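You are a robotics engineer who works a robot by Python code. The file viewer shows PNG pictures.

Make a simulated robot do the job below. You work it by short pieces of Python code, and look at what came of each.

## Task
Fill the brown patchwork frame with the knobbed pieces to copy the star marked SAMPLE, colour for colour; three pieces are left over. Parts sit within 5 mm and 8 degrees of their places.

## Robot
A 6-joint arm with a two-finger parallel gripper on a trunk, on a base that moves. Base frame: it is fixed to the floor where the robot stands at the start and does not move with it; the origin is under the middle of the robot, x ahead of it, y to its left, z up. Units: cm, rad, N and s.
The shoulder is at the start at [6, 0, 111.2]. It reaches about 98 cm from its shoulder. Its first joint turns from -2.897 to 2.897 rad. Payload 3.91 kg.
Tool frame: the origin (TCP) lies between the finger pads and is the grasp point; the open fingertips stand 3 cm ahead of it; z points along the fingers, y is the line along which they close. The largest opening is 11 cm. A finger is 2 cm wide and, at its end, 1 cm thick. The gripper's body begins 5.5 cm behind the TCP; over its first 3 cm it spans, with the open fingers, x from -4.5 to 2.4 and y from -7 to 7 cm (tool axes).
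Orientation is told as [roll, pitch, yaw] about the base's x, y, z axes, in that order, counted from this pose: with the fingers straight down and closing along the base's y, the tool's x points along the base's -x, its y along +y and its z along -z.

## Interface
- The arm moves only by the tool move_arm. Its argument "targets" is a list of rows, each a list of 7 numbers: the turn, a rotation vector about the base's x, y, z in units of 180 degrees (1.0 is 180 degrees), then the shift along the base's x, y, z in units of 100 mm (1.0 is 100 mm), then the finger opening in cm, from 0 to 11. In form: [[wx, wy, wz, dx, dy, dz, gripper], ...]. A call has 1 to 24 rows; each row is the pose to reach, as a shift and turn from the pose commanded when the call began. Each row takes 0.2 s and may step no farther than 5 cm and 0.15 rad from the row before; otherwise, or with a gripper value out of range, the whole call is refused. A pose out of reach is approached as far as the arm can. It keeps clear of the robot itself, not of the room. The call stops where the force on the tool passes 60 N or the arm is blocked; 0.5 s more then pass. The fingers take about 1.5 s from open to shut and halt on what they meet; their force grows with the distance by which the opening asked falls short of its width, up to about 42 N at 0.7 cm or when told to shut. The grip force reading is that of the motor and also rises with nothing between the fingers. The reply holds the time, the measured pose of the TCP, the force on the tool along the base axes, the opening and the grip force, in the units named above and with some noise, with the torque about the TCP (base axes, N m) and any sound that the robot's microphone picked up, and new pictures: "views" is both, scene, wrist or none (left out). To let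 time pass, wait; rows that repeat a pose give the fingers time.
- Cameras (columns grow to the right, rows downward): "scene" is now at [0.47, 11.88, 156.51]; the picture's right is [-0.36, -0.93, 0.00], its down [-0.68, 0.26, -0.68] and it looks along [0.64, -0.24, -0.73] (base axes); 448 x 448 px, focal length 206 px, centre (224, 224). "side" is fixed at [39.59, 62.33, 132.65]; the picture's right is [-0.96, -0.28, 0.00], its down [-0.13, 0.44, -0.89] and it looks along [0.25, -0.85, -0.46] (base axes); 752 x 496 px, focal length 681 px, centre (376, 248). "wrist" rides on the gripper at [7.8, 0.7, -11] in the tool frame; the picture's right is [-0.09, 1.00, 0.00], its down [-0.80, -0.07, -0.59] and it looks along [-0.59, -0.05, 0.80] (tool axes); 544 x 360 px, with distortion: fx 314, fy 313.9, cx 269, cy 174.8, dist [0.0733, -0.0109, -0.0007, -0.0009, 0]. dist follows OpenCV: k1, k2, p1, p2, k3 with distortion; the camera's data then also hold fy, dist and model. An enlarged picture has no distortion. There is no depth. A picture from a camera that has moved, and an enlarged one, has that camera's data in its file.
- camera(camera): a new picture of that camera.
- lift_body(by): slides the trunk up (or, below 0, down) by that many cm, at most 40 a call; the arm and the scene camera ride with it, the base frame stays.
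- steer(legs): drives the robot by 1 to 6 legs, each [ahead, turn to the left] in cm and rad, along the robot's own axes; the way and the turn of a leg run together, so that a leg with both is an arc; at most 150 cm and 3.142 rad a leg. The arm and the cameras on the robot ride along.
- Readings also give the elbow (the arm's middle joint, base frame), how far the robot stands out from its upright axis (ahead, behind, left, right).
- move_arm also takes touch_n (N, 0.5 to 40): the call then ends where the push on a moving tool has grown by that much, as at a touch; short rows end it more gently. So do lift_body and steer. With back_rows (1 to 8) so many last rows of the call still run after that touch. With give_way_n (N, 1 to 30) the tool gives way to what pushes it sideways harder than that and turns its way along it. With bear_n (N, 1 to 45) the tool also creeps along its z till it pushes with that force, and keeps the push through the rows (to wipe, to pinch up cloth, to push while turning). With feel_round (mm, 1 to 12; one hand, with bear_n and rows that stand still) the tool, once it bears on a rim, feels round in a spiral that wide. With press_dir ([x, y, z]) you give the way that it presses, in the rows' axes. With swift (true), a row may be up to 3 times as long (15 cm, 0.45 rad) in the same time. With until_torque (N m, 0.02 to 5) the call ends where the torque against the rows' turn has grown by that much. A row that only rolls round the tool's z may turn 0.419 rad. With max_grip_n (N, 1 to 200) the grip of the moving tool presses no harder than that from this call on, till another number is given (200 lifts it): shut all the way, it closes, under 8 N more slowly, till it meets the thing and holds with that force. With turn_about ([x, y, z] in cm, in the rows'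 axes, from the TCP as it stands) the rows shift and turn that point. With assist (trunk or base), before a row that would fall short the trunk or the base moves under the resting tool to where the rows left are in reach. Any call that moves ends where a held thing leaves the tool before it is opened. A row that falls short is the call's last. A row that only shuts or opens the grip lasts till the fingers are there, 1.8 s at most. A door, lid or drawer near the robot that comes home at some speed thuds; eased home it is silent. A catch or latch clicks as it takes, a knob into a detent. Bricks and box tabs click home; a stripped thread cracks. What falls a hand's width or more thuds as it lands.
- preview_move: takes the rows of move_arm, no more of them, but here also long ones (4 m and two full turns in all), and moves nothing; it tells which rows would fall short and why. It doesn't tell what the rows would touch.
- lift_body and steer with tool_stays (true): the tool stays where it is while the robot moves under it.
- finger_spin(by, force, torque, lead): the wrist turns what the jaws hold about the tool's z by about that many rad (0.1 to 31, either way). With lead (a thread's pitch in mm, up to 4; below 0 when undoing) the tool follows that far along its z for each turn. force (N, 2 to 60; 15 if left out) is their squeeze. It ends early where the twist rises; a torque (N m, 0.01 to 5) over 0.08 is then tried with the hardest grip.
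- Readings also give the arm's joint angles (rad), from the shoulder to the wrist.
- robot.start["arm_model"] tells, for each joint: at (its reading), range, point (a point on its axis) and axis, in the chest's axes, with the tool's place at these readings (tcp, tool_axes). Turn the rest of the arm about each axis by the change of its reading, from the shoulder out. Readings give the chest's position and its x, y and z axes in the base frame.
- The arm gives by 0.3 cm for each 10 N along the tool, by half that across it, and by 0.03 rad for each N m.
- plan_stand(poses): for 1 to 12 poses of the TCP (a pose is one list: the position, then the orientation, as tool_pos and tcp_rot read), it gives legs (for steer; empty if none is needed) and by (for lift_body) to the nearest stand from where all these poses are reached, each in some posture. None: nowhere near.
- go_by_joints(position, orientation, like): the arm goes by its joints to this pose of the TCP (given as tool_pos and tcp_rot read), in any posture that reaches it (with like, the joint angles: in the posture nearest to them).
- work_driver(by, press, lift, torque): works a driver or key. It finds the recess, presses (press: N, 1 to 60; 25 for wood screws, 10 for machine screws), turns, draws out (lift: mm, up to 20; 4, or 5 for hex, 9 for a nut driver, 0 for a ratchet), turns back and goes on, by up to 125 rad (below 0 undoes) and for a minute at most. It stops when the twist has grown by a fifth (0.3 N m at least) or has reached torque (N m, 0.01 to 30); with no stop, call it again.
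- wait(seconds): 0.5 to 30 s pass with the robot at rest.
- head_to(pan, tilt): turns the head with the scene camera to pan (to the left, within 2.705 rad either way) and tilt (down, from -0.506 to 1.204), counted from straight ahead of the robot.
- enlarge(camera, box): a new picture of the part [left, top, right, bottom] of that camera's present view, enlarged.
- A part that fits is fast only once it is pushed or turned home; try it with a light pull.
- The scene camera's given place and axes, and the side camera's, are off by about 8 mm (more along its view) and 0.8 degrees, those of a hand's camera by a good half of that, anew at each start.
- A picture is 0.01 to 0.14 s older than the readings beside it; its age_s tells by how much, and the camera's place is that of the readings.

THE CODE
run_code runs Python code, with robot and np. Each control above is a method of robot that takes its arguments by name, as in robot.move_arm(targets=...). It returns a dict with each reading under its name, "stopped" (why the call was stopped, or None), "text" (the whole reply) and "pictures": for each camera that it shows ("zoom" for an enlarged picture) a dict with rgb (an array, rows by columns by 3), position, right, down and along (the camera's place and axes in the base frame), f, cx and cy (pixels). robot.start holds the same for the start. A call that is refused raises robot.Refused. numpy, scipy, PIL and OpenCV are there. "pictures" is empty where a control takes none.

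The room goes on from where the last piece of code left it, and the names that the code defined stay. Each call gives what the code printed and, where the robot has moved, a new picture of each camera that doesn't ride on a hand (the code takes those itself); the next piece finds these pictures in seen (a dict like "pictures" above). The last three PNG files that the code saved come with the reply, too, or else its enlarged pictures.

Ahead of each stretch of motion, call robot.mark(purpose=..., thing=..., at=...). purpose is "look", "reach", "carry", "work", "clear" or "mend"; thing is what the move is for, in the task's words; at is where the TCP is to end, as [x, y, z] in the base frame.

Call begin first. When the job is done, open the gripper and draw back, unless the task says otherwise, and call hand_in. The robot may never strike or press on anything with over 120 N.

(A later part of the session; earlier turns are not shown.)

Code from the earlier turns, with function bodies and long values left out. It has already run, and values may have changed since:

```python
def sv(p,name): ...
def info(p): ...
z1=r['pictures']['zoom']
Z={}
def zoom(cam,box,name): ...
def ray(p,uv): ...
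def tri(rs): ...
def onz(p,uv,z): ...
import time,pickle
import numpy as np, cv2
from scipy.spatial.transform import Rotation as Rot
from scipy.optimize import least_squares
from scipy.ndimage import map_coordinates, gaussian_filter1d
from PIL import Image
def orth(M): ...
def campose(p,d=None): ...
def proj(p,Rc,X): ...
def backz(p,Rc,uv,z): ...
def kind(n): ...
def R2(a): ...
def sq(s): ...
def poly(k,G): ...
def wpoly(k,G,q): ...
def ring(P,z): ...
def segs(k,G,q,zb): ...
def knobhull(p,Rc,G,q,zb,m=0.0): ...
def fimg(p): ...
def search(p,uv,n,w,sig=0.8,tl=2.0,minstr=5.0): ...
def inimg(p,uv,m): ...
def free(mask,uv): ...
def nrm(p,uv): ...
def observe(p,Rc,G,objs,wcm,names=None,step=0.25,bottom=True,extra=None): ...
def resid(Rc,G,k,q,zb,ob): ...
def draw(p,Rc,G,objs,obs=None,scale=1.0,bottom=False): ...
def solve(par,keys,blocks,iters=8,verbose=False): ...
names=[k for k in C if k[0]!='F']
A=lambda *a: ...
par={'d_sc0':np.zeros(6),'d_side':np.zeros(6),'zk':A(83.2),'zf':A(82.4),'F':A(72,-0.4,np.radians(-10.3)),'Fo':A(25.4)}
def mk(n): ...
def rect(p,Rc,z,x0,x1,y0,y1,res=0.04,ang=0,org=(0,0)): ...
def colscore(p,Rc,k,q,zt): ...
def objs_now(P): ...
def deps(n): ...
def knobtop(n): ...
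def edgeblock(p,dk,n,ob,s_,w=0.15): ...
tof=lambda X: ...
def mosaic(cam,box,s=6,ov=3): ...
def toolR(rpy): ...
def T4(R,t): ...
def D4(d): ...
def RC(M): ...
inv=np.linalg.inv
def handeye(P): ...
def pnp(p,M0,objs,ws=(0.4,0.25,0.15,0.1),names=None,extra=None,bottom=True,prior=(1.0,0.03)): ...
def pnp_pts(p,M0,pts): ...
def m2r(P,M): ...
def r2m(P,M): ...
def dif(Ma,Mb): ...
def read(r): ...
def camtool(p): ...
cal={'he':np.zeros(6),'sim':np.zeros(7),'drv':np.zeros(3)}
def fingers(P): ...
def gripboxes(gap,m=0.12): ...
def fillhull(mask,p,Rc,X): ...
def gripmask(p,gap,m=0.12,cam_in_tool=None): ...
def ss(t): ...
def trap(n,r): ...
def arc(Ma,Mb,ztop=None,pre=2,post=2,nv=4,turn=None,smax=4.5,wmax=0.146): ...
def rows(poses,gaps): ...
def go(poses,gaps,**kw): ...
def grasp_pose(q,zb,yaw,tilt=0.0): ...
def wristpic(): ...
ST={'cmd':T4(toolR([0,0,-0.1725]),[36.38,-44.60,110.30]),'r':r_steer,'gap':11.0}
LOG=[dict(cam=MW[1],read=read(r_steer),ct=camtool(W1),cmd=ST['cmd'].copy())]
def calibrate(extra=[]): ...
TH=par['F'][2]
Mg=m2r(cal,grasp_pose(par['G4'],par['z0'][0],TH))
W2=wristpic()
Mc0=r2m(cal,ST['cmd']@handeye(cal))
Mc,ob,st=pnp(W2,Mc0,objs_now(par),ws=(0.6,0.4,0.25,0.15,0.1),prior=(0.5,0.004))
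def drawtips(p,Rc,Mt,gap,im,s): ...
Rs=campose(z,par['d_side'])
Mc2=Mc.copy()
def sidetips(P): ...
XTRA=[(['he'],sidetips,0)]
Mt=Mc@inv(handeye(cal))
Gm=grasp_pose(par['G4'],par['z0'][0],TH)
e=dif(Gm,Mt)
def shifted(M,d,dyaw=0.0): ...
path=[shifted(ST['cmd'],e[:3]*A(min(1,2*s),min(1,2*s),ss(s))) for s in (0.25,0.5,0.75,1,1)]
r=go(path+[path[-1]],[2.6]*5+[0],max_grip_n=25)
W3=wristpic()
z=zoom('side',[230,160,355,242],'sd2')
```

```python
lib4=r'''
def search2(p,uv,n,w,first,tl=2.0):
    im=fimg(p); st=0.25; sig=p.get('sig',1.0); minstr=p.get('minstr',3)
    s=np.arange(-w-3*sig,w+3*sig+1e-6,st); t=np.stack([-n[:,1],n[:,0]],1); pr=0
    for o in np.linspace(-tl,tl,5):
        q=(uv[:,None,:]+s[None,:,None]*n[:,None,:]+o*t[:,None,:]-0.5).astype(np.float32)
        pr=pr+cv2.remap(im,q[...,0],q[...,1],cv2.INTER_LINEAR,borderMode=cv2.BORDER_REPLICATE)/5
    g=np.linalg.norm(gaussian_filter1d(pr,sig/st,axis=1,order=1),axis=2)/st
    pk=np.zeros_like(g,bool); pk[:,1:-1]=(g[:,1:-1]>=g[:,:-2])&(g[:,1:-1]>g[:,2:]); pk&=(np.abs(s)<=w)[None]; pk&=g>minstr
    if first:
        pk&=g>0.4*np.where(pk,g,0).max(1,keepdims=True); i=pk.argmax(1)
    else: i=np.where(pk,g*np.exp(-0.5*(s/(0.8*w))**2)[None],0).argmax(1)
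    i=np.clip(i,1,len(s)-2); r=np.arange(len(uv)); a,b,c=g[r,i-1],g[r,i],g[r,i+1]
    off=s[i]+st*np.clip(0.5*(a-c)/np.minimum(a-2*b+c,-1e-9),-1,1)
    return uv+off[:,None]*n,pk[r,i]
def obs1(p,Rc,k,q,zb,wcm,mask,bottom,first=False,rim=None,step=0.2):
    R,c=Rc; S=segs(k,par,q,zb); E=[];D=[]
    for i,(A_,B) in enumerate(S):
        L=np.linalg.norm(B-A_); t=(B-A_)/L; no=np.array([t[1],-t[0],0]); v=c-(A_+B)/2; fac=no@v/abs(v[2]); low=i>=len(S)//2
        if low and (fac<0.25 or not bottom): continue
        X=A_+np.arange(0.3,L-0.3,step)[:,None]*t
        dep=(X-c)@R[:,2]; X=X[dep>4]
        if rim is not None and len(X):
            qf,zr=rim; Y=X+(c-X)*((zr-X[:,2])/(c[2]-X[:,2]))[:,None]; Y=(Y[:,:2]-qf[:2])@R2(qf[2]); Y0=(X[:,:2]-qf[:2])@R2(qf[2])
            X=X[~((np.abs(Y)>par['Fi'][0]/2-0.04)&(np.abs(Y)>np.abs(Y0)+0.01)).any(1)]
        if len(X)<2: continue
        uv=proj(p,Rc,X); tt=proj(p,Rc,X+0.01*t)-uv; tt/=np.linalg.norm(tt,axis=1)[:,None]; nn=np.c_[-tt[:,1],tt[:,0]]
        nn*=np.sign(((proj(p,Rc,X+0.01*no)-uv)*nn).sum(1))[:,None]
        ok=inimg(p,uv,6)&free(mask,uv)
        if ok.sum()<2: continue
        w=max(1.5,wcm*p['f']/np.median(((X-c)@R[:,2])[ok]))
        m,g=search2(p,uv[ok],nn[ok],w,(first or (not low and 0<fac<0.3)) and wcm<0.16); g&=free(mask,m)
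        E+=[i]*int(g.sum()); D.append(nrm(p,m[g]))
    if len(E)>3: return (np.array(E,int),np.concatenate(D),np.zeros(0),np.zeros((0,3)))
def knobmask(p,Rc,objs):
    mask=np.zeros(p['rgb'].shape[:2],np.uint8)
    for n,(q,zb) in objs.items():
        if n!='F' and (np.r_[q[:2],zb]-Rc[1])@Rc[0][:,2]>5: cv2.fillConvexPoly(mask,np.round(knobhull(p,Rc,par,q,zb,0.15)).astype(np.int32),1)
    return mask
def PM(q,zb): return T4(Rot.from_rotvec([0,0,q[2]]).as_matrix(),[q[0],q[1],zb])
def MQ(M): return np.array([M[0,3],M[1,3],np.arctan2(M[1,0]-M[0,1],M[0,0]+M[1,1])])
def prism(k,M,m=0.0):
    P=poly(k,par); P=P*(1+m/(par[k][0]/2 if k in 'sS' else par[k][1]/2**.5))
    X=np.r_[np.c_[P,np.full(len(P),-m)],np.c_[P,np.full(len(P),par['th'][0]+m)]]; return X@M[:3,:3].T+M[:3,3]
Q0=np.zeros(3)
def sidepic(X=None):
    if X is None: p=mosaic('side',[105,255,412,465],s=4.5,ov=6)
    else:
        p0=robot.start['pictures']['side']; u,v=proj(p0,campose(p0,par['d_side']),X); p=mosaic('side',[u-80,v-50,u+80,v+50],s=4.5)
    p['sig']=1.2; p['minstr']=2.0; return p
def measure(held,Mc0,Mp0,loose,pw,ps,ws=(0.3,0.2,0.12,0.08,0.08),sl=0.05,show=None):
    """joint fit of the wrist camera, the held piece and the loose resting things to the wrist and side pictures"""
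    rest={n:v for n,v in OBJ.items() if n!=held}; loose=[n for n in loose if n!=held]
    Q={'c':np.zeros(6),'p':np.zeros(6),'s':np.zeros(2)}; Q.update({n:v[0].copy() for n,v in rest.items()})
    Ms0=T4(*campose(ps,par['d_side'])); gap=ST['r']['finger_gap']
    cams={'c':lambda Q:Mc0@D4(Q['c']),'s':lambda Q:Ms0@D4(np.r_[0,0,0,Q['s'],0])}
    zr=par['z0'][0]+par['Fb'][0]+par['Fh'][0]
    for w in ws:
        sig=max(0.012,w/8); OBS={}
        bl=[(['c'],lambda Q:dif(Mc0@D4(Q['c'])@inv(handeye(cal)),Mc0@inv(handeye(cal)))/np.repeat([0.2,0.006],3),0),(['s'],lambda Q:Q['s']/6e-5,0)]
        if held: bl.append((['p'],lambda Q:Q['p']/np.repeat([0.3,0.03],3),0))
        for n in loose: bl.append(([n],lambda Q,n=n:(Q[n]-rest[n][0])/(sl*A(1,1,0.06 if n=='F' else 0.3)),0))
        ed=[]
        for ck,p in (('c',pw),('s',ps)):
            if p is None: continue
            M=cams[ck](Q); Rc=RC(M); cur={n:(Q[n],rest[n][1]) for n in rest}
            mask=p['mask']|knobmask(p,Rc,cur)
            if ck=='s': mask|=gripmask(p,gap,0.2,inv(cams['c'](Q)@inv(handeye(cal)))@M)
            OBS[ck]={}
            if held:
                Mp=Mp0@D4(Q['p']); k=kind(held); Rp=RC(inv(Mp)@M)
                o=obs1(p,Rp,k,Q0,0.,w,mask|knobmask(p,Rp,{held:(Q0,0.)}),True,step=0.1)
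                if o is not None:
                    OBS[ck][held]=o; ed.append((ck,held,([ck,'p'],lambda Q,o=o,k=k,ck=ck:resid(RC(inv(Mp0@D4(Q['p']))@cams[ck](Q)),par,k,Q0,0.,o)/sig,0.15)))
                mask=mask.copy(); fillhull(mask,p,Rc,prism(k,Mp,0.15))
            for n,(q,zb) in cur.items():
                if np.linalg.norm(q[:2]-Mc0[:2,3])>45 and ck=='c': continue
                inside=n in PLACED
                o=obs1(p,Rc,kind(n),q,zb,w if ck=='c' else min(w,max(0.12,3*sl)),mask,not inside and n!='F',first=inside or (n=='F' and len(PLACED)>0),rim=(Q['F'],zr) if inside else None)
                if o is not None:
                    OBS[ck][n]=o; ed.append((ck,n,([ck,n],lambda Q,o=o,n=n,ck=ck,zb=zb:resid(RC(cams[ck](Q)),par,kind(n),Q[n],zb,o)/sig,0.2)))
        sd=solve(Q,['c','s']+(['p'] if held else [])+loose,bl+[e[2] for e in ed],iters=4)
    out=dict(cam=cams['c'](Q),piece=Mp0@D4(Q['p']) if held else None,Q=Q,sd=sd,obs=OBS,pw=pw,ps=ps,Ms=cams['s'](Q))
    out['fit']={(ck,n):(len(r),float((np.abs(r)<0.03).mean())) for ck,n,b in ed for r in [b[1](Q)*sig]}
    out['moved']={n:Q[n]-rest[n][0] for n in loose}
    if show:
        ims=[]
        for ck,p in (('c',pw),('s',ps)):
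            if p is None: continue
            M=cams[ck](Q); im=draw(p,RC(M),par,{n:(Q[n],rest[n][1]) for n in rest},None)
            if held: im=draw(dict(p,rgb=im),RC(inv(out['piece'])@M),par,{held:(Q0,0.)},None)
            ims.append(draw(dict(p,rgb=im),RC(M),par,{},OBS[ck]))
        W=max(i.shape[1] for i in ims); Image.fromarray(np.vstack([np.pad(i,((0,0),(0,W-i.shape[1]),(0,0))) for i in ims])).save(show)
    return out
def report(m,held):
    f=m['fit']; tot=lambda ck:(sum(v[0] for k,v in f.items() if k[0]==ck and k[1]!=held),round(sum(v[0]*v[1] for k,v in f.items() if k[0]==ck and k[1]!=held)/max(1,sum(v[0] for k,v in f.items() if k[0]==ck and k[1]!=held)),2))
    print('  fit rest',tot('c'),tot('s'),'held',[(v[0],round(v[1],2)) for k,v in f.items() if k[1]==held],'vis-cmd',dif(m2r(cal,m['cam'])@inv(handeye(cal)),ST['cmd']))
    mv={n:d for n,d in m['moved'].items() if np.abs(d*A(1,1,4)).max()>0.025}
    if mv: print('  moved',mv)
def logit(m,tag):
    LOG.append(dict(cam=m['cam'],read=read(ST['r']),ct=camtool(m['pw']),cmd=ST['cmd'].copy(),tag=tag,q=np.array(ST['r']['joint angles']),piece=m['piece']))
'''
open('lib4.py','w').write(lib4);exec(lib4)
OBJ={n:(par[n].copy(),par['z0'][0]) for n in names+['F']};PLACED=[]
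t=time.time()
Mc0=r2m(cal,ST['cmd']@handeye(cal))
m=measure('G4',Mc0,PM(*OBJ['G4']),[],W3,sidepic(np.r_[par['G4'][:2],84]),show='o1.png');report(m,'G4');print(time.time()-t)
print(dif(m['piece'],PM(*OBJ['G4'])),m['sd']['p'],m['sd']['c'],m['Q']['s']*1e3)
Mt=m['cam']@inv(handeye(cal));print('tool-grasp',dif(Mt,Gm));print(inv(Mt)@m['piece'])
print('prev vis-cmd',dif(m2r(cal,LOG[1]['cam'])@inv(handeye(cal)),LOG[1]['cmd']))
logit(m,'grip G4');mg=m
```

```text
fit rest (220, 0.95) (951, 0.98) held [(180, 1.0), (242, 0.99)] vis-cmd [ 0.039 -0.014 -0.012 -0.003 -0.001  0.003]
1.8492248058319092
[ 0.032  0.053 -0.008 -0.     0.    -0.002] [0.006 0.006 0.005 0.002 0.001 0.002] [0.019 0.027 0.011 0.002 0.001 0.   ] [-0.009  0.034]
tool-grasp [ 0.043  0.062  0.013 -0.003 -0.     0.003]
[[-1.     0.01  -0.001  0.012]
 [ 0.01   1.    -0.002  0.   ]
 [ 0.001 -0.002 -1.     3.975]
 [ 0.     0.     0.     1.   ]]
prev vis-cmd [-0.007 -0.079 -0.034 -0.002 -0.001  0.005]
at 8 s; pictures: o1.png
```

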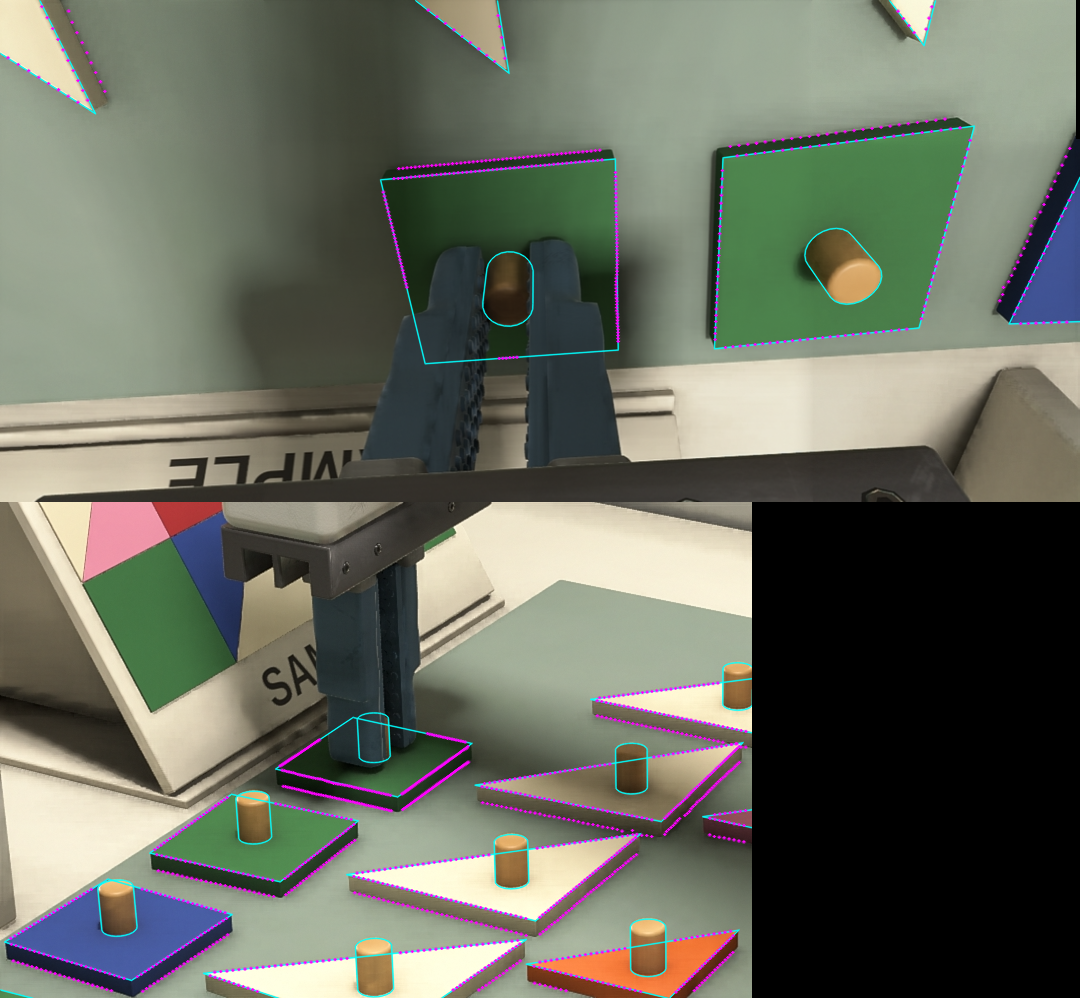

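```python
lib5=r'''
CELL=5.5; SLOT={'y':np.array([0,0,np.pi/4])}
for k_ in range(4):
    for nm_,(x_,y_,a_) in {'g':(1.5,1.5,0),'c':(1.5858,0,180),'p':(1.2929,.7071,135),'b':(1.2929,-.7071,225),'r':(.7071,.7071,45)}.items():
        SLOT[nm_+str(k_)]=np.r_[R2(k_*np.pi/2)@np.array([x_,y_])*CELL,np.radians(a_+90*k_)]
SK={'y':'S','g':'s','c':'T','p':'t','b':'t','r':'t'}
def wrap(a,per=2*np.pi): return (a+per/2)%per-per/2
def toF(q): f=OBJ['F'][0]; return np.r_[(q[:2]-f[:2])@R2(f[2]),q[2]-f[2]]
def fromF(q): f=OBJ['F'][0]; return np.r_[R2(f[2])@q[:2]+f[:2],q[2]+f[2]]
def sat(P,Q):
    best=-9
    for U,V in ((P,Q),(Q,P)):
        t=np.roll(U,-1,0)-U; n=np.c_[t[:,1],-t[:,0]]/np.linalg.norm(t,axis=1)[:,None]
        best=max(best,((V@n.T).min(0)-(U*n).sum(1)).max())
    return best
def walls(P): h=par['Fi'][0]/2; return np.r_[h-P.max(0),h+P.min(0)]
def spoly(s,q): return wpoly(SK[s[0]],par,q)
def want(a,b):
    k=''.join(sorted(a[0]+b[0])); Pa,Pb=spoly(a,SLOT[a]),spoly(b,SLOT[b])
    edge=(np.linalg.norm(Pa[:,None]-Pb[None],axis=2)<0.5).sum()>=2
    if 'y' in k: return (0.3,0.1) if edge else (0.25,0.15)
    if edge: return (0.09,0.025)
    return (0.22,0.12)
def layout():
    todo=[s for s in SLOT if s not in FILLED]; fix={s:toF(OBJ[n][0]) for s,n in FILLED.items()}; S=list(SLOT)
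    pairs=[(a,b,*want(a,b)) for i,a in enumerate(S) for b in S[:i] if (a in todo or b in todo) and sat(spoly(a,SLOT[a]),spoly(b,SLOT[b]))<0.6]
    def f(x):
        q=dict(fix); q.update({s:SLOT[s]+np.r_[x[2*i:2*i+2],0] for i,s in enumerate(todo)}); P={s:spoly(s,v) for s,v in q.items()}
        return np.r_[[max(0,w-sat(P[a],P[b]))/sc for a,b,w,sc in pairs],np.concatenate([np.maximum(0,(0.07 if s[0] in 'gc' else 0.1)-walls(P[s]))/0.025 for s in todo]),x/1.0]
    x=least_squares(f,np.zeros(2*len(todo)),max_nfev=25).x
    return {s:SLOT[s]+np.r_[x[2*i:2*i+2],0] for i,s in enumerate(todo)}
def clear(s,q):
    P=spoly(s,q); d={t:sat(P,spoly(t,toF(OBJ[n][0]))) for t,n in FILLED.items() if t!=s}
    d.update({'w%d'%i:v for i,v in enumerate(walls(P))}); return {k:round(float(v),3) for k,v in d.items() if v<0.8}
def entry(s,q,cap=0.28):
    near=[spoly(t,toF(OBJ[FILLED[t]][0])) for t in clear(s,q) if t in FILLED]
    def f(x):
        P=spoly(s,q+np.r_[x,0]); return np.r_[np.maximum(0,cap-np.r_[[sat(P,N) for N in near],walls(P)]),x*0.2]
    return q+np.r_[least_squares(f,np.zeros(2)).x,0]
def zfloor(): return par['z0'][0]+par['Fb'][0]
def turn_for(n,s,q_now,half=1):
    d=wrap(fromF(SLOT[s])[2]-q_now[2],np.pi/2 if kind(n) in 'sS' else 2*np.pi)
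    if abs(d)>2.8 and np.sign(d)!=half: d+=2*np.pi*half
    return d
def gosplit(path,gaps,**kw):
    gaps=list(np.broadcast_to(gaps,len(path)))
    if len(path)>24: go(path[:len(path)-24],gaps[:len(path)-24],**kw)
    return go(path[-24:],gaps[-24:],**kw)
def carry(n,s,mg,half=1,show='o1.png'):
    tq=layout()[s]; eq=entry(s,tq); qn=MQ(mg['piece']); d=turn_for(n,s,qn,half)
    Mt=mg['cam']@inv(handeye(cal)); w=fromF(eq)
    Dm=PM(np.r_[w[:2],qn[2]+d],zfloor()+par['Fh'][0]+0.45)@inv(PM(qn,mg['piece'][2,3]))
    Mh=m2r(cal,Dm@Mt); pl=(inv(Mt)@mg['piece'])[:3,3]
    Rn=Rot.from_rotvec([0,0,d]).as_matrix()@ST['cmd'][:3,:3]; Mh=T4(Rn,Mh[:3,3]+Mh[:3,:3]@pl-Rn@pl)
    path=arc(ST['cmd'],Mh,ztop=ST['cmd'][2,3]+5.0,turn=d)
    robot.mark(purpose='carry',thing=LABEL[n[0]],at=[float(x) for x in Mh[:3,3]-[0,0,par['Fh'][0]+0.45]])
    print(n,'->',s,'target-nominal',tq-SLOT[s],'entry',eq-tq,'turn',round(d,3))
    gosplit(path,0)
    return look(n,s,mg,show)
def look(n,s,mg,show='o1.png'):
    Mc0=r2m(cal,ST['cmd']@handeye(cal))
    m=measure(n,Mc0,Mc0@inv(mg['cam'])@mg['piece'],['F']+PLACED,wristpic(),sidepic(),show=show); report(m,n); logit(m,'over '+n)
    for k in m['moved']: OBJ[k]=(m['Q'][k],OBJ[k][1])
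    q=toF(MQ(m['piece'])); d=q-SLOT[s]; d[2]=wrap(d[2],np.pi/2)
    print('  piece-nominal',d,'height',round(m['piece'][2,3]-zfloor(),3),'tilt',m['piece'][:2,2],'slip',dif(inv(m['cam'])@m['piece'],inv(mg['cam'])@mg['piece']),'\n  clear',clear(s,q))
    return m
LABEL={'G':'green square piece','C':'cream triangle piece','P':'pink triangle piece','B':'blue triangle piece','R':'red triangle piece','Y':'yellow square piece'}
'''
open('lib5.py','w').write(lib5);exec(lib5)
FILLED={}
t=time.time();L=layout();print(time.time()-t)
for s in ['g0','c0','p0','b0','r0','y']:
    P=spoly(s,L[s]);print(s,L[s]-SLOT[s],{t:round(sat(P,spoly(t,L[t])),2) for t in L if t!=s and sat(P,spoly(t,L[t]))<0.5},walls(P).min())
im=np.full((480,480,3),90,np.uint8);col={'g':(40,130,50),'c':(245,240,210),'p':(245,150,180),'b':(40,60,170),'r':(200,30,40),'y':(250,200,40)}
for s,q in L.items():
    P=spoly(s,q);cv2.fillConvexPoly(im,(240-20*P[:,::-1]).round().astype(np.int32),col[s[0]])
Image.fromarray(np.hstack([im,cv2.resize(z1['rgb'],(480,480))])).save('o2.png')
calibrate(XTRA)
mh=carry('G4','g3',mg)
```

```text
1.713820457458496
g0 [0.049 0.051 0.   ] {'c0': np.float64(0.16), 'p0': np.float64(0.09), 'r0': np.float64(0.06), 'c1': np.float64(0.16), 'b1': np.float64(0.08)} 0.05837054012499365
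c0 [ 0.024 -0.008  0.   ] {'y': np.float64(0.1), 'g0': np.float64(0.16), 'p0': np.float64(0.08), 'b0': np.float64(0.08), 'r0': np.float64(0.16), 'g3': np.float64(0.15), 'r3': np.float64(0.15)} 0.05264898606962909
p0 [0.065 0.06  0.   ] {'y': np.float64(0.17), 'g0': np.float64(0.09), 'c0': np.float64(0.08), 'b0': np.float64(0.22), 'r0': np.float64(0.08), 'b1': np.float64(0.11), 'r3': np.float64(0.17)} 0.09464791663971894
b0 [ 0.063 -0.07   0.   ] {'y': np.float64(0.23), 'c0': np.float64(0.08), 'p0': np.float64(0.22), 'r0': np.float64(0.18), 'g3': np.float64(0.08), 'p3': np.float64(0.12), 'r3': np.float64(0.08)} 0.09594860218824408
r0 [0.092 0.085 0.   ] {'y': np.float64(0.13), 'g0': np.float64(0.06), 'c0': np.float64(0.16), 'p0': np.float64(0.08), 'b0': np.float64(0.18), 'c1': np.float64(0.17), 'p1': np.float64(0.18), 'b1': np.float64(0.09), 'r1': np.float64(0.25), 'r3': np.float64(0.25)} 5.529445730192746
y [0.042 0.04  0.   ] {'c0': np.float64(0.1), 'p0': np.float64(0.17), 'b0': np.float64(0.23), 'r0': np.float64(0.13), 'c1': np.float64(0.1), 'p1': np.float64(0.23), 'b1': np.float64(0.17), 'r1': np.float64(0.18), 'c2': np.float64(0.16), 'p2': np.float64(0.2), 'b2': np.float64(0.22), 'r2': np.float64(0.16), 'c3': np.float64(0.16), 'p3': np.float64(0.22), 'b3': np.float64(0.27), 'r3': np.float64(0.18)} 5.5786319201217704
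he [ 0.522 -0.312 -0.151 -0.004  0.001 -0.005] [0.024 0.021 0.029 0.001 0.001 0.001] 
sim [-0.968 -0.23  -0.256  0.    -0.001 -0.005 -0.002] [0.051 0.047 0.056 0.001 0.001 0.001 0.001]
G4 -> g3 target-nominal [ 0.043 -0.056  0.   ] entry [-0.205  0.218  0.   ] turn -0.012
  go 14 t 11.2 read-cmd [ 0.058 -0.057  0.047  0.004  0.002 -0.001] F [0.0, 0.8, -0.4] gap 1.06 22.3 
  fit rest (624, 0.98) (1884, 1.0) held [(180, 1.0), (240, 1.0)] vis-cmd [-0.029 -0.018  0.041  0.003  0.002 -0.003]
  piece-nominal [-0.225  0.151 -0.002] height 1.262 tilt [ 0.001 -0.008] slip [-0.002  0.008 -0.024  0.     0.005 -0.002] 
  clear {'w0': 0.329, 'w3': 0.254}
at 11 s; pictures: scene, side, o2.png, o1.png
```

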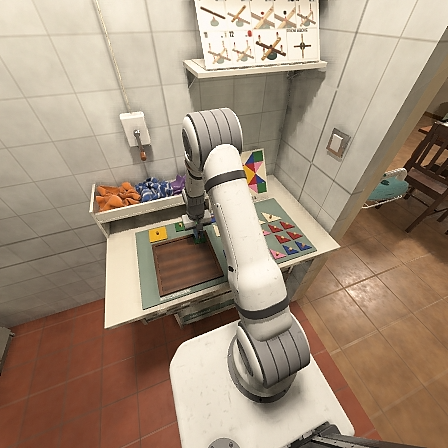

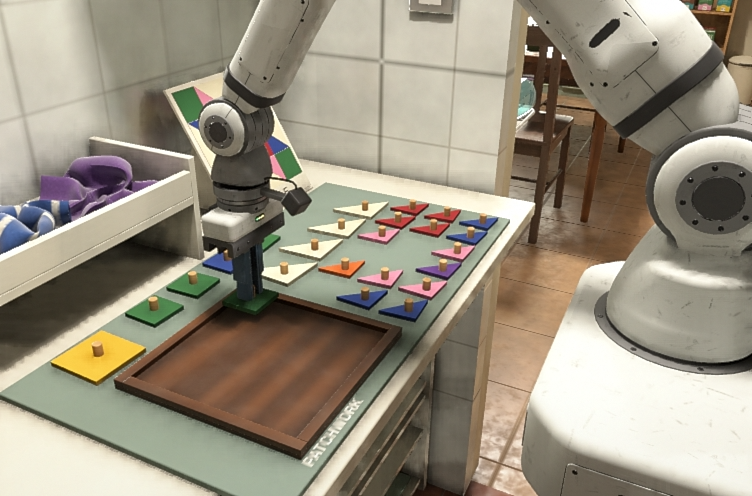

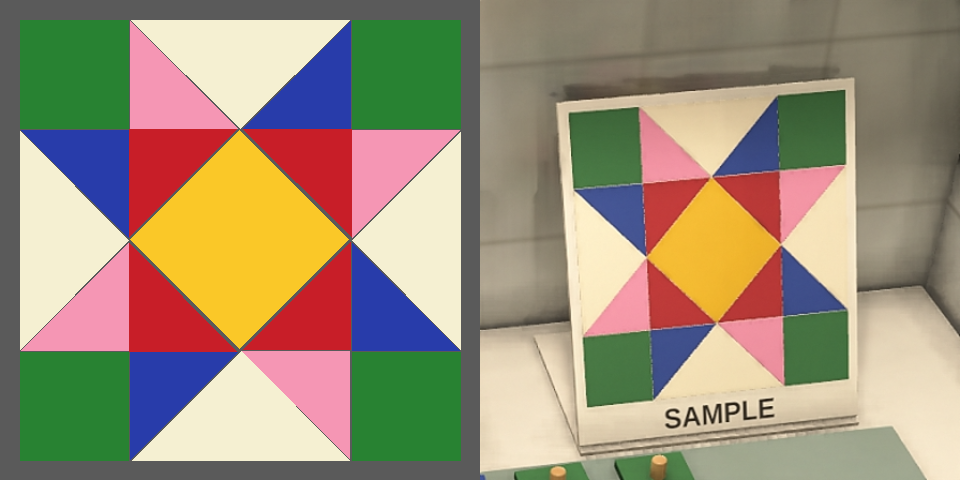

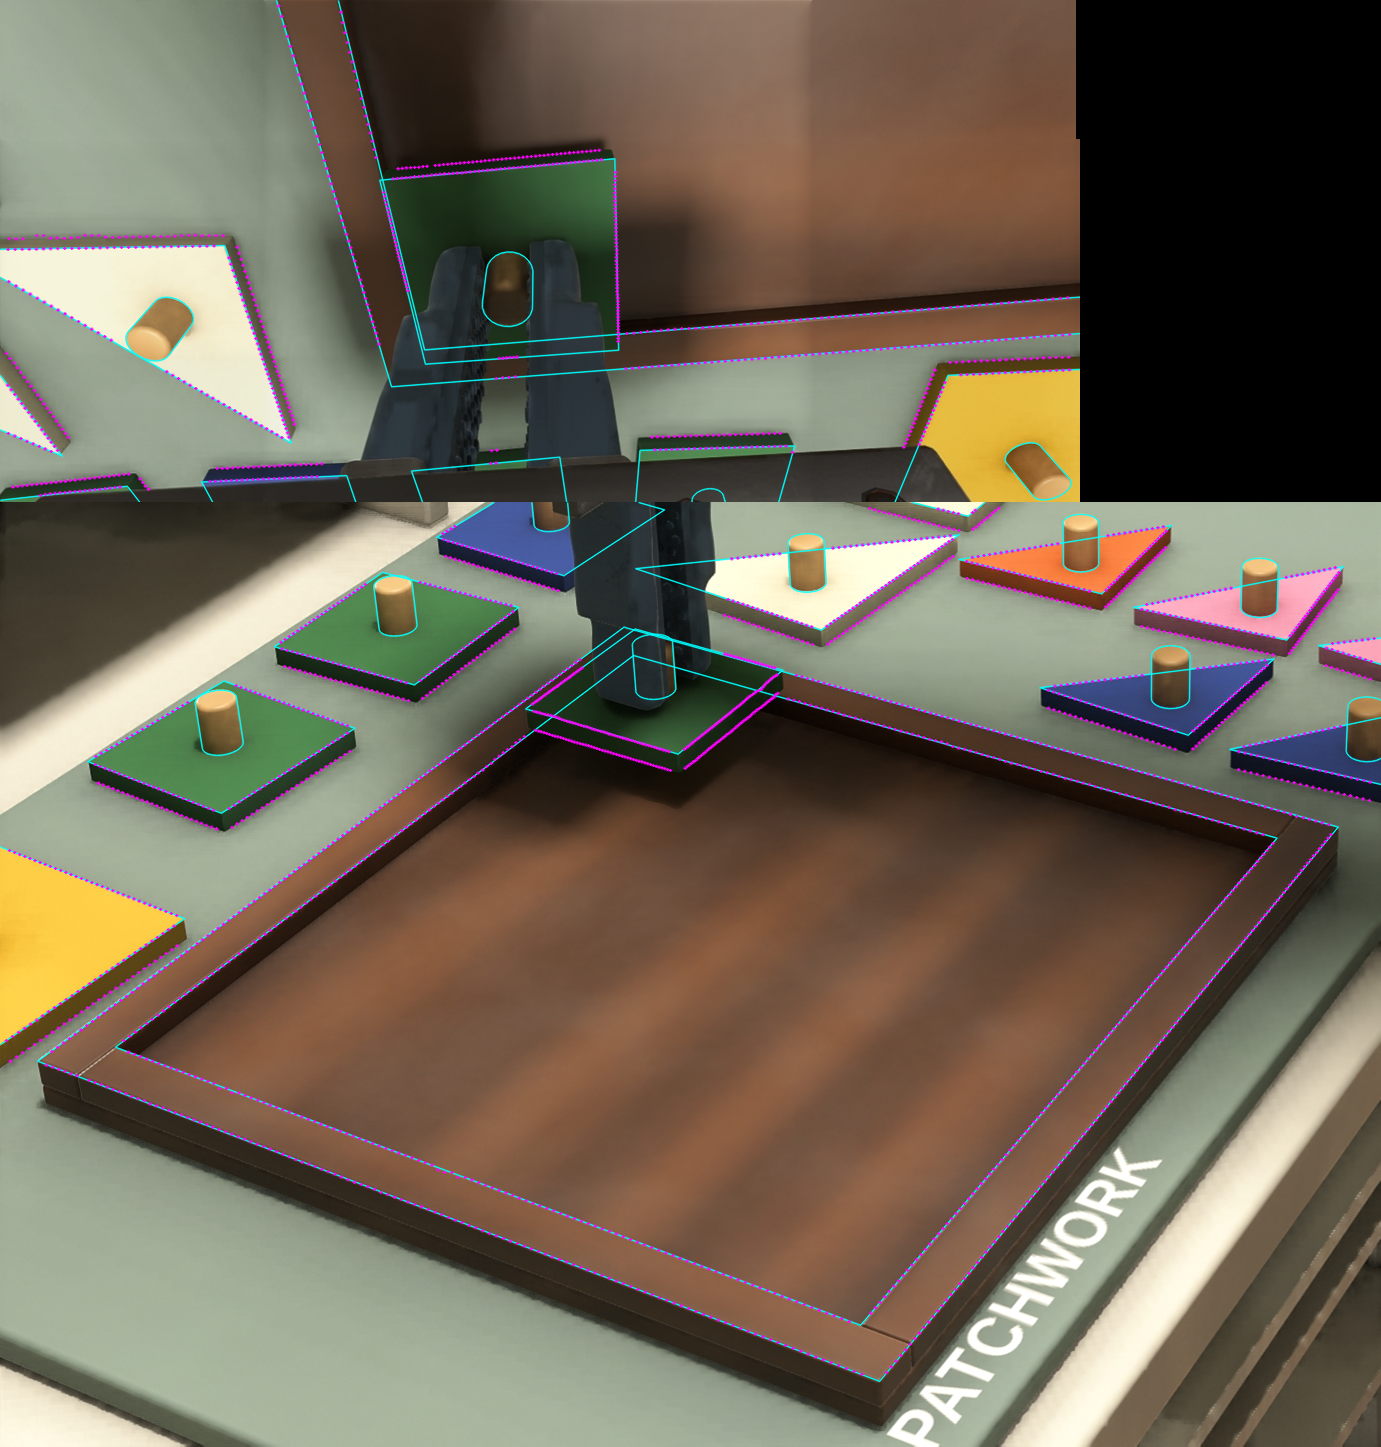

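```python
lib6=r'''
AX=np.array([[np.cos(a),np.sin(a)] for a in np.radians(np.arange(0,360,7.5))])
def sep(P,Q): return (Q@AX.T).min(0)-(P@AX.T).max(0)
def want(a,b):
    k=''.join(sorted(a[0]+b[0])); Pa,Pb=spoly(a,SLOT[a]),spoly(b,SLOT[b])
    edge=(np.linalg.norm(Pa[:,None]-Pb[None],axis=2)<0.5).sum()>=2
    if 'y' in k: return (0.3,0.1) if edge or k=='cy' else (0.3,0.2)
    if edge: return (0.08,0.025)
    if k=='gr': return (0.08,0.03)
    return (0.25,0.12)
S_=list(SLOT); PAIRS=[]
for i_,a_ in enumerate(S_):
    for b_ in S_[:i_]:
        d_=sep(spoly(a_,SLOT[a_]*[1.012,1.012,1]),spoly(b_,SLOT[b_]*[1.012,1.012,1]))
        if d_.max()<0.7: PAIRS.append((a_,b_,int(d_.argmax()),*want(a_,b_)))
def layout():
    todo=[s for s in SLOT if s not in FILLED]; q=dict(SLOT); q.update({s:toF(OBJ[n][0]) for s,n in FILLED.items()})
    P={s:spoly(s,v) for s,v in q.items()}; ix={s:2*i for i,s in enumerate(todo)}; Am=[];bm=[];hinge=[]
    for a,b,j,w,sc in PAIRS:
        if a not in ix and b not in ix: continue
        row=np.zeros(2*len(todo))
        if a in ix: row[ix[a]:ix[a]+2]=AX[j]
        if b in ix: row[ix[b]:ix[b]+2]=-AX[j]
        Am.append(row/sc); bm.append((w-sep(P[a],P[b])[j])/sc); hinge.append(True)
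    for s in todo:
        for d,n in zip(walls(P[s]),([1,0],[0,1],[-1,0],[0,-1])):
            if d<1:
                row=np.zeros(2*len(todo)); row[ix[s]:ix[s]+2]=n; g=s[0] in 'gc'; sc=0.01 if g else 0.025
                Am.append(row/sc); bm.append(((0.035 if g else 0.09)-d)/sc); hinge.append(not g)
    Am=np.array(Am);bm=np.array(bm);hinge=np.array(hinge)
    act=lambda x:(~hinge)|(Am@x+bm>0)
    x=least_squares(lambda x:np.r_[(Am@x+bm)*act(x),x],np.zeros(2*len(todo)),jac=lambda x:np.r_[Am*act(x)[:,None],np.eye(len(x))]).x
    return {s:SLOT[s]+np.r_[x[i:i+2],0] for s,i in ix.items()}
def lower(n,s,m,zend=0.0,show='o1.png',bias=np.zeros(3)):
    tq=layout()[s]; eq=entry(s,tq); qn=MQ(m['piece']); h=m['piece'][2,3]-zfloor()
    wt,we=fromF(tq),fromF(eq); dy=wrap(wt[2]-qn[2],np.pi/2); assert abs(dy)<0.12 and np.linalg.norm(we[:2]-qn[:2])<0.6
    Mt=m['cam']@inv(handeye(cal)); lever=Mt[:3,3]-m['piece'][:3,3]
    up=m['piece'][:3,2]; rv=np.cross(up,[0,0,1.]); rv*=np.clip(1-0.005/max(np.linalg.norm(rv),1e-9),0,1)
    Rd=Rot.from_rotvec(rv+[0,0,dy]).as_matrix(); path=[]
    for hh,f in [(min(h,0.98),0),(0.62,0),(0.3,0.1),(0.14,0.7),(0.06+zend/2,1),(zend,1)]:
        d=np.r_[we[:2]+f*(wt[:2]-we[:2])-qn[:2],hh-h]+Rd@lever-lever+f*bias
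        path.append(T4(Rd@ST['cmd'][:3,:3],ST['cmd'][:3,3]+d))
    print('  entry clear',clear(s,eq),'target clear',clear(s,tq))
    go(path,0,touch_n=7)
    m2=look(n,s,m,show); e=toF(MQ(m2['piece']))-tq; e[2]=wrap(e[2],np.pi/2); print('  error to target',e); m2['err']=e
    return m2
'''
open('lib6.py','w').write(lib6);exec(lib6)
L=layout()
for s in ['g0','c0','p0','b0','r0','y']:
    P=spoly(s,L[s]);print(s,L[s]-SLOT[s],{t:float(round(sep(P,spoly(t,L[t])).max(),2)) for t in L if t!=s and sat(P,spoly(t,L[t]))<0.5},round(walls(P).min(),3))
ml=lower('G4','g3',mh)
print(ST['r']['text'])
```

```text
g0 [0.075 0.075 0.   ] {'c0': 0.18, 'p0': 0.12, 'r0': 0.09, 'c1': 0.18, 'b1': 0.12} 0.035
c0 [ 0.045 -0.     0.   ] {'y': 0.15, 'g0': 0.18, 'p0': 0.08, 'b0': 0.08, 'r0': 0.17, 'g3': 0.18, 'r3': 0.17} 0.032
p0 [0.074 0.048 0.   ] {'y': 0.23, 'g0': 0.12, 'c0': 0.08, 'b0': 0.28, 'r0': 0.08, 'b1': 0.19, 'r3': 0.34} 0.085
b0 [ 0.074 -0.048  0.   ] {'y': 0.23, 'c0': 0.08, 'p0': 0.28, 'r0': 0.34, 'g3': 0.12, 'p3': 0.19, 'r3': 0.08} 0.085
r0 [0.105 0.105 0.   ] {'y': 0.21, 'g0': 0.09, 'c0': 0.17, 'p0': 0.08, 'b0': 0.34, 'c1': 0.17, 'p1': 0.34, 'b1': 0.08, 'r1': 0.39, 'r3': 0.39} 5.517
y [0. 0. 0.] {'c0': 0.15, 'p0': 0.23, 'b0': 0.23, 'r0': 0.21, 'c1': 0.15, 'p1': 0.23, 'b1': 0.23, 'r1': 0.21, 'c2': 0.15, 'p2': 0.23, 'b2': 0.23, 'r2': 0.21, 'c3': 0.15, 'p3': 0.23, 'b3': 0.23, 'r3': 0.21} 5.62
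  entry clear {'w0': 0.271, 'w3': 0.271} target clear {'w0': 0.035, 'w3': 0.035}
  go 6 t 12.7 read-cmd [-0.057 -0.065  0.058  0.002 -0.003  0.001] F [-0.3, -0.4, 1.7] gap 1.06 22.7 
  fit rest (481, 0.97) (1838, 1.0) held [(180, 1.0), (240, 0.98)] vis-cmd [-0.04   0.026  0.046  0.001 -0.004  0.003]
  piece-nominal [ 0.085 -0.039  0.005] height -0.009 tilt [-0.006 -0.   ] slip [-0.003 -0.002  0.013 -0.001 -0.003 -0.002] 
  clear {'w0': 0.011, 'w3': 0.057}
  error to target [0.01  0.036 0.005]
time: 12.7
tool_pos: [76.33, -9.53, 87.41]
tcp_rot: [0.0, -0.003, -0.192]
force: [-0.3, -0.4, 1.7]
moment: [-0.01, 0.07, -0.03]
finger_gap: 1.06
gripper_force: 22.7
joint angles: [-0.033, 0.745, 0.0, 1.869, 0.0, 0.524, 0.051]
elbow: [54.49, -6.43, 138.29]
joints allow a turn about the tool's z of: [2.967, -2.967]
trunk travel left (down, up): [-53.7, 7.3]
robot x, y, heading: [19.17, -1.06, -0.173]
stands out: [62.6, 26.0, 26.3, 26.3]
chest position: [19.16, -1.18, 111.09]
chest axes: [[0.9852, -0.1715, 0.0], [0.1715, 0.9852, -0.0001], [0.0, 0.0001, 1.0]]
head pan, tilt: [-0.367, 0.819]
at 13 s; pictures: scene, side, o1.png
```

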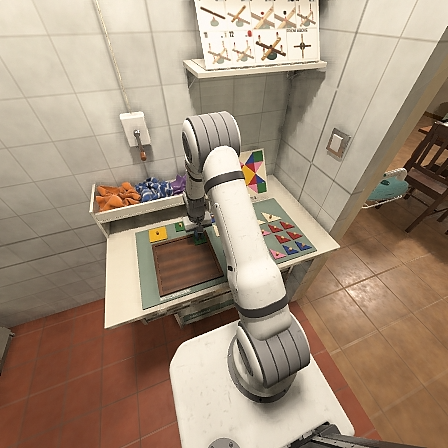

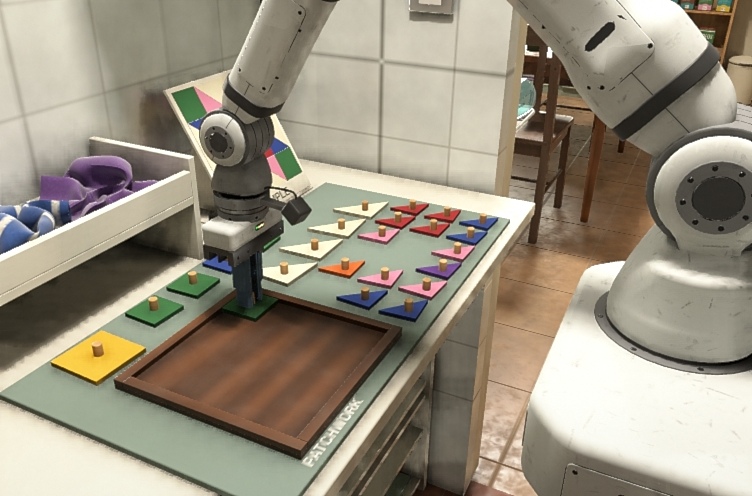

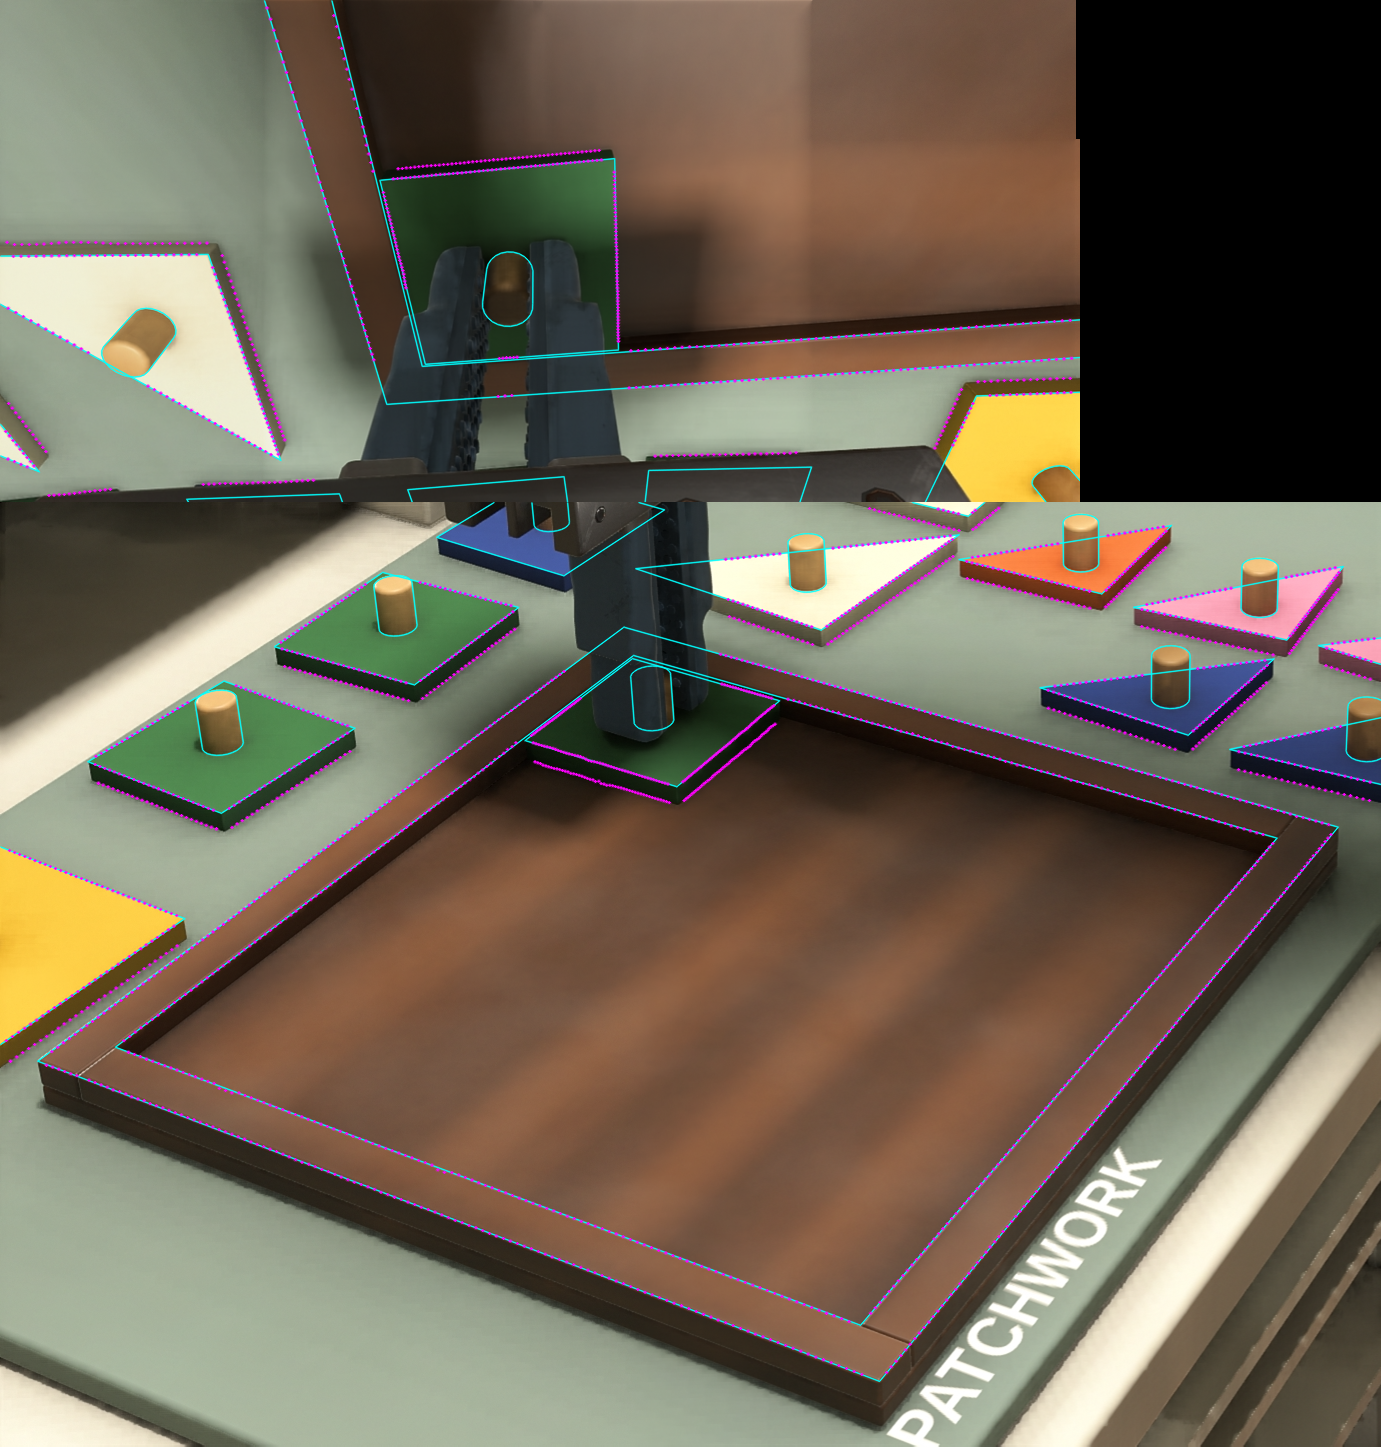

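```python
lib7=r'''
def release(n,s,m):
    h=m['piece'][2,3]-zfloor(); assert abs(h)<0.1 and np.abs(m['piece'][:2,2]).max()<0.03 and np.abs(m['err'][:2]).max()<0.13,(h,m['err'])
    robot.mark(purpose='clear',thing=LABEL[n[0]],at=[float(x) for x in ST['cmd'][:3,3]])
    go([ST['cmd']],2.3)
    OBJ[n]=(MQ(m['piece']),zfloor()); PLACED.append(n); FILLED[s]=n
def yawof(M): return np.arctan2(-M[0,1],M[1,1])
def pick(n,yaw,tilt=0.0,show=None):
    assert ST['r']['finger_gap']>2.0
    Gm=grasp_pose(*OBJ[n],yaw,tilt); Mg=m2r(cal,Gm)
    path=arc(ST['cmd'],Mg,ztop=Mg[2,3]+5.0,post=3,turn=yawof(Mg)-yawof(ST['cmd']))
    robot.mark(purpose='reach',thing=LABEL[n[0]],at=[float(x) for x in Mg[:3,3]])
    gosplit(path+[Mg,Mg],[2.3]*3+[2.7]*(len(path)-2)+[0])
    assert 0.9<ST['r']['finger_gap']<1.25
    m=measure(n,r2m(cal,ST['cmd']@handeye(cal)),PM(*OBJ[n]),[],wristpic(),sidepic(np.r_[OBJ[n][0][:2],84]),show=show); report(m,n); logit(m,'grip '+n)
    print('  shifted by grip',dif(m['piece'],PM(*OBJ[n])),'in tool',(inv(m['cam']@inv(handeye(cal)))@m['piece'])[:3,3],'q',ST['r']['joint angles'])
    return m
'''
open('lib7.py','w').write(lib7);exec(lib7)
release('G4','g3',ml)
mg=pick('G3',TH,show='o2.png')
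mh=carry('G3','g2',mg)
```

```text
go 1 t 13.5 read-cmd [ 0.083 -0.065 -0.022  0.002 -0.003  0.001] F [1.2, 0.4, 0.1] gap 2.26 0.1 
  go 15 t 18.0 read-cmd [0.034 0.218 0.024 0.002 0.    0.002] F [-0.9, 0.4, 0.5] gap 1.08 22.2 
  fit rest (256, 0.99) (780, 0.99) held [(179, 0.99), (241, 0.98)] vis-cmd [ 0.06   0.067 -0.092  0.002 -0.002  0.001]
  shifted by grip [ 0.004  0.083 -0.01   0.    -0.001  0.   ] in tool [ 0.046 -0.006  3.895] q [0.251, 0.988, 0.0, 1.344, 0.003, 0.812, -0.246]
G3 -> g2 target-nominal [-0.075 -0.075  0.   ] entry [0.236 0.236 0.   ] turn -0.053
  go 15 t 21.2 read-cmd [0.047 0.123 0.024 0.001 0.006 0.   ] F [0.3, 0.3, 0.0] gap 1.08 22.3 
  fit rest (537, 0.86) (1741, 0.94) held [(180, 1.0), (244, 0.99)] vis-cmd [ 0.085 -0.016  0.061  0.004  0.006  0.002]
  piece-nominal [0.231 0.17  0.002] height 1.215 tilt [0.003 0.   ] slip [ 0.    -0.008  0.047 -0.004 -0.    -0.002] 
  clear {'w2': 0.335, 'w3': 0.273}
at 21 s; pictures: scene, side, o2.png, o1.png
```

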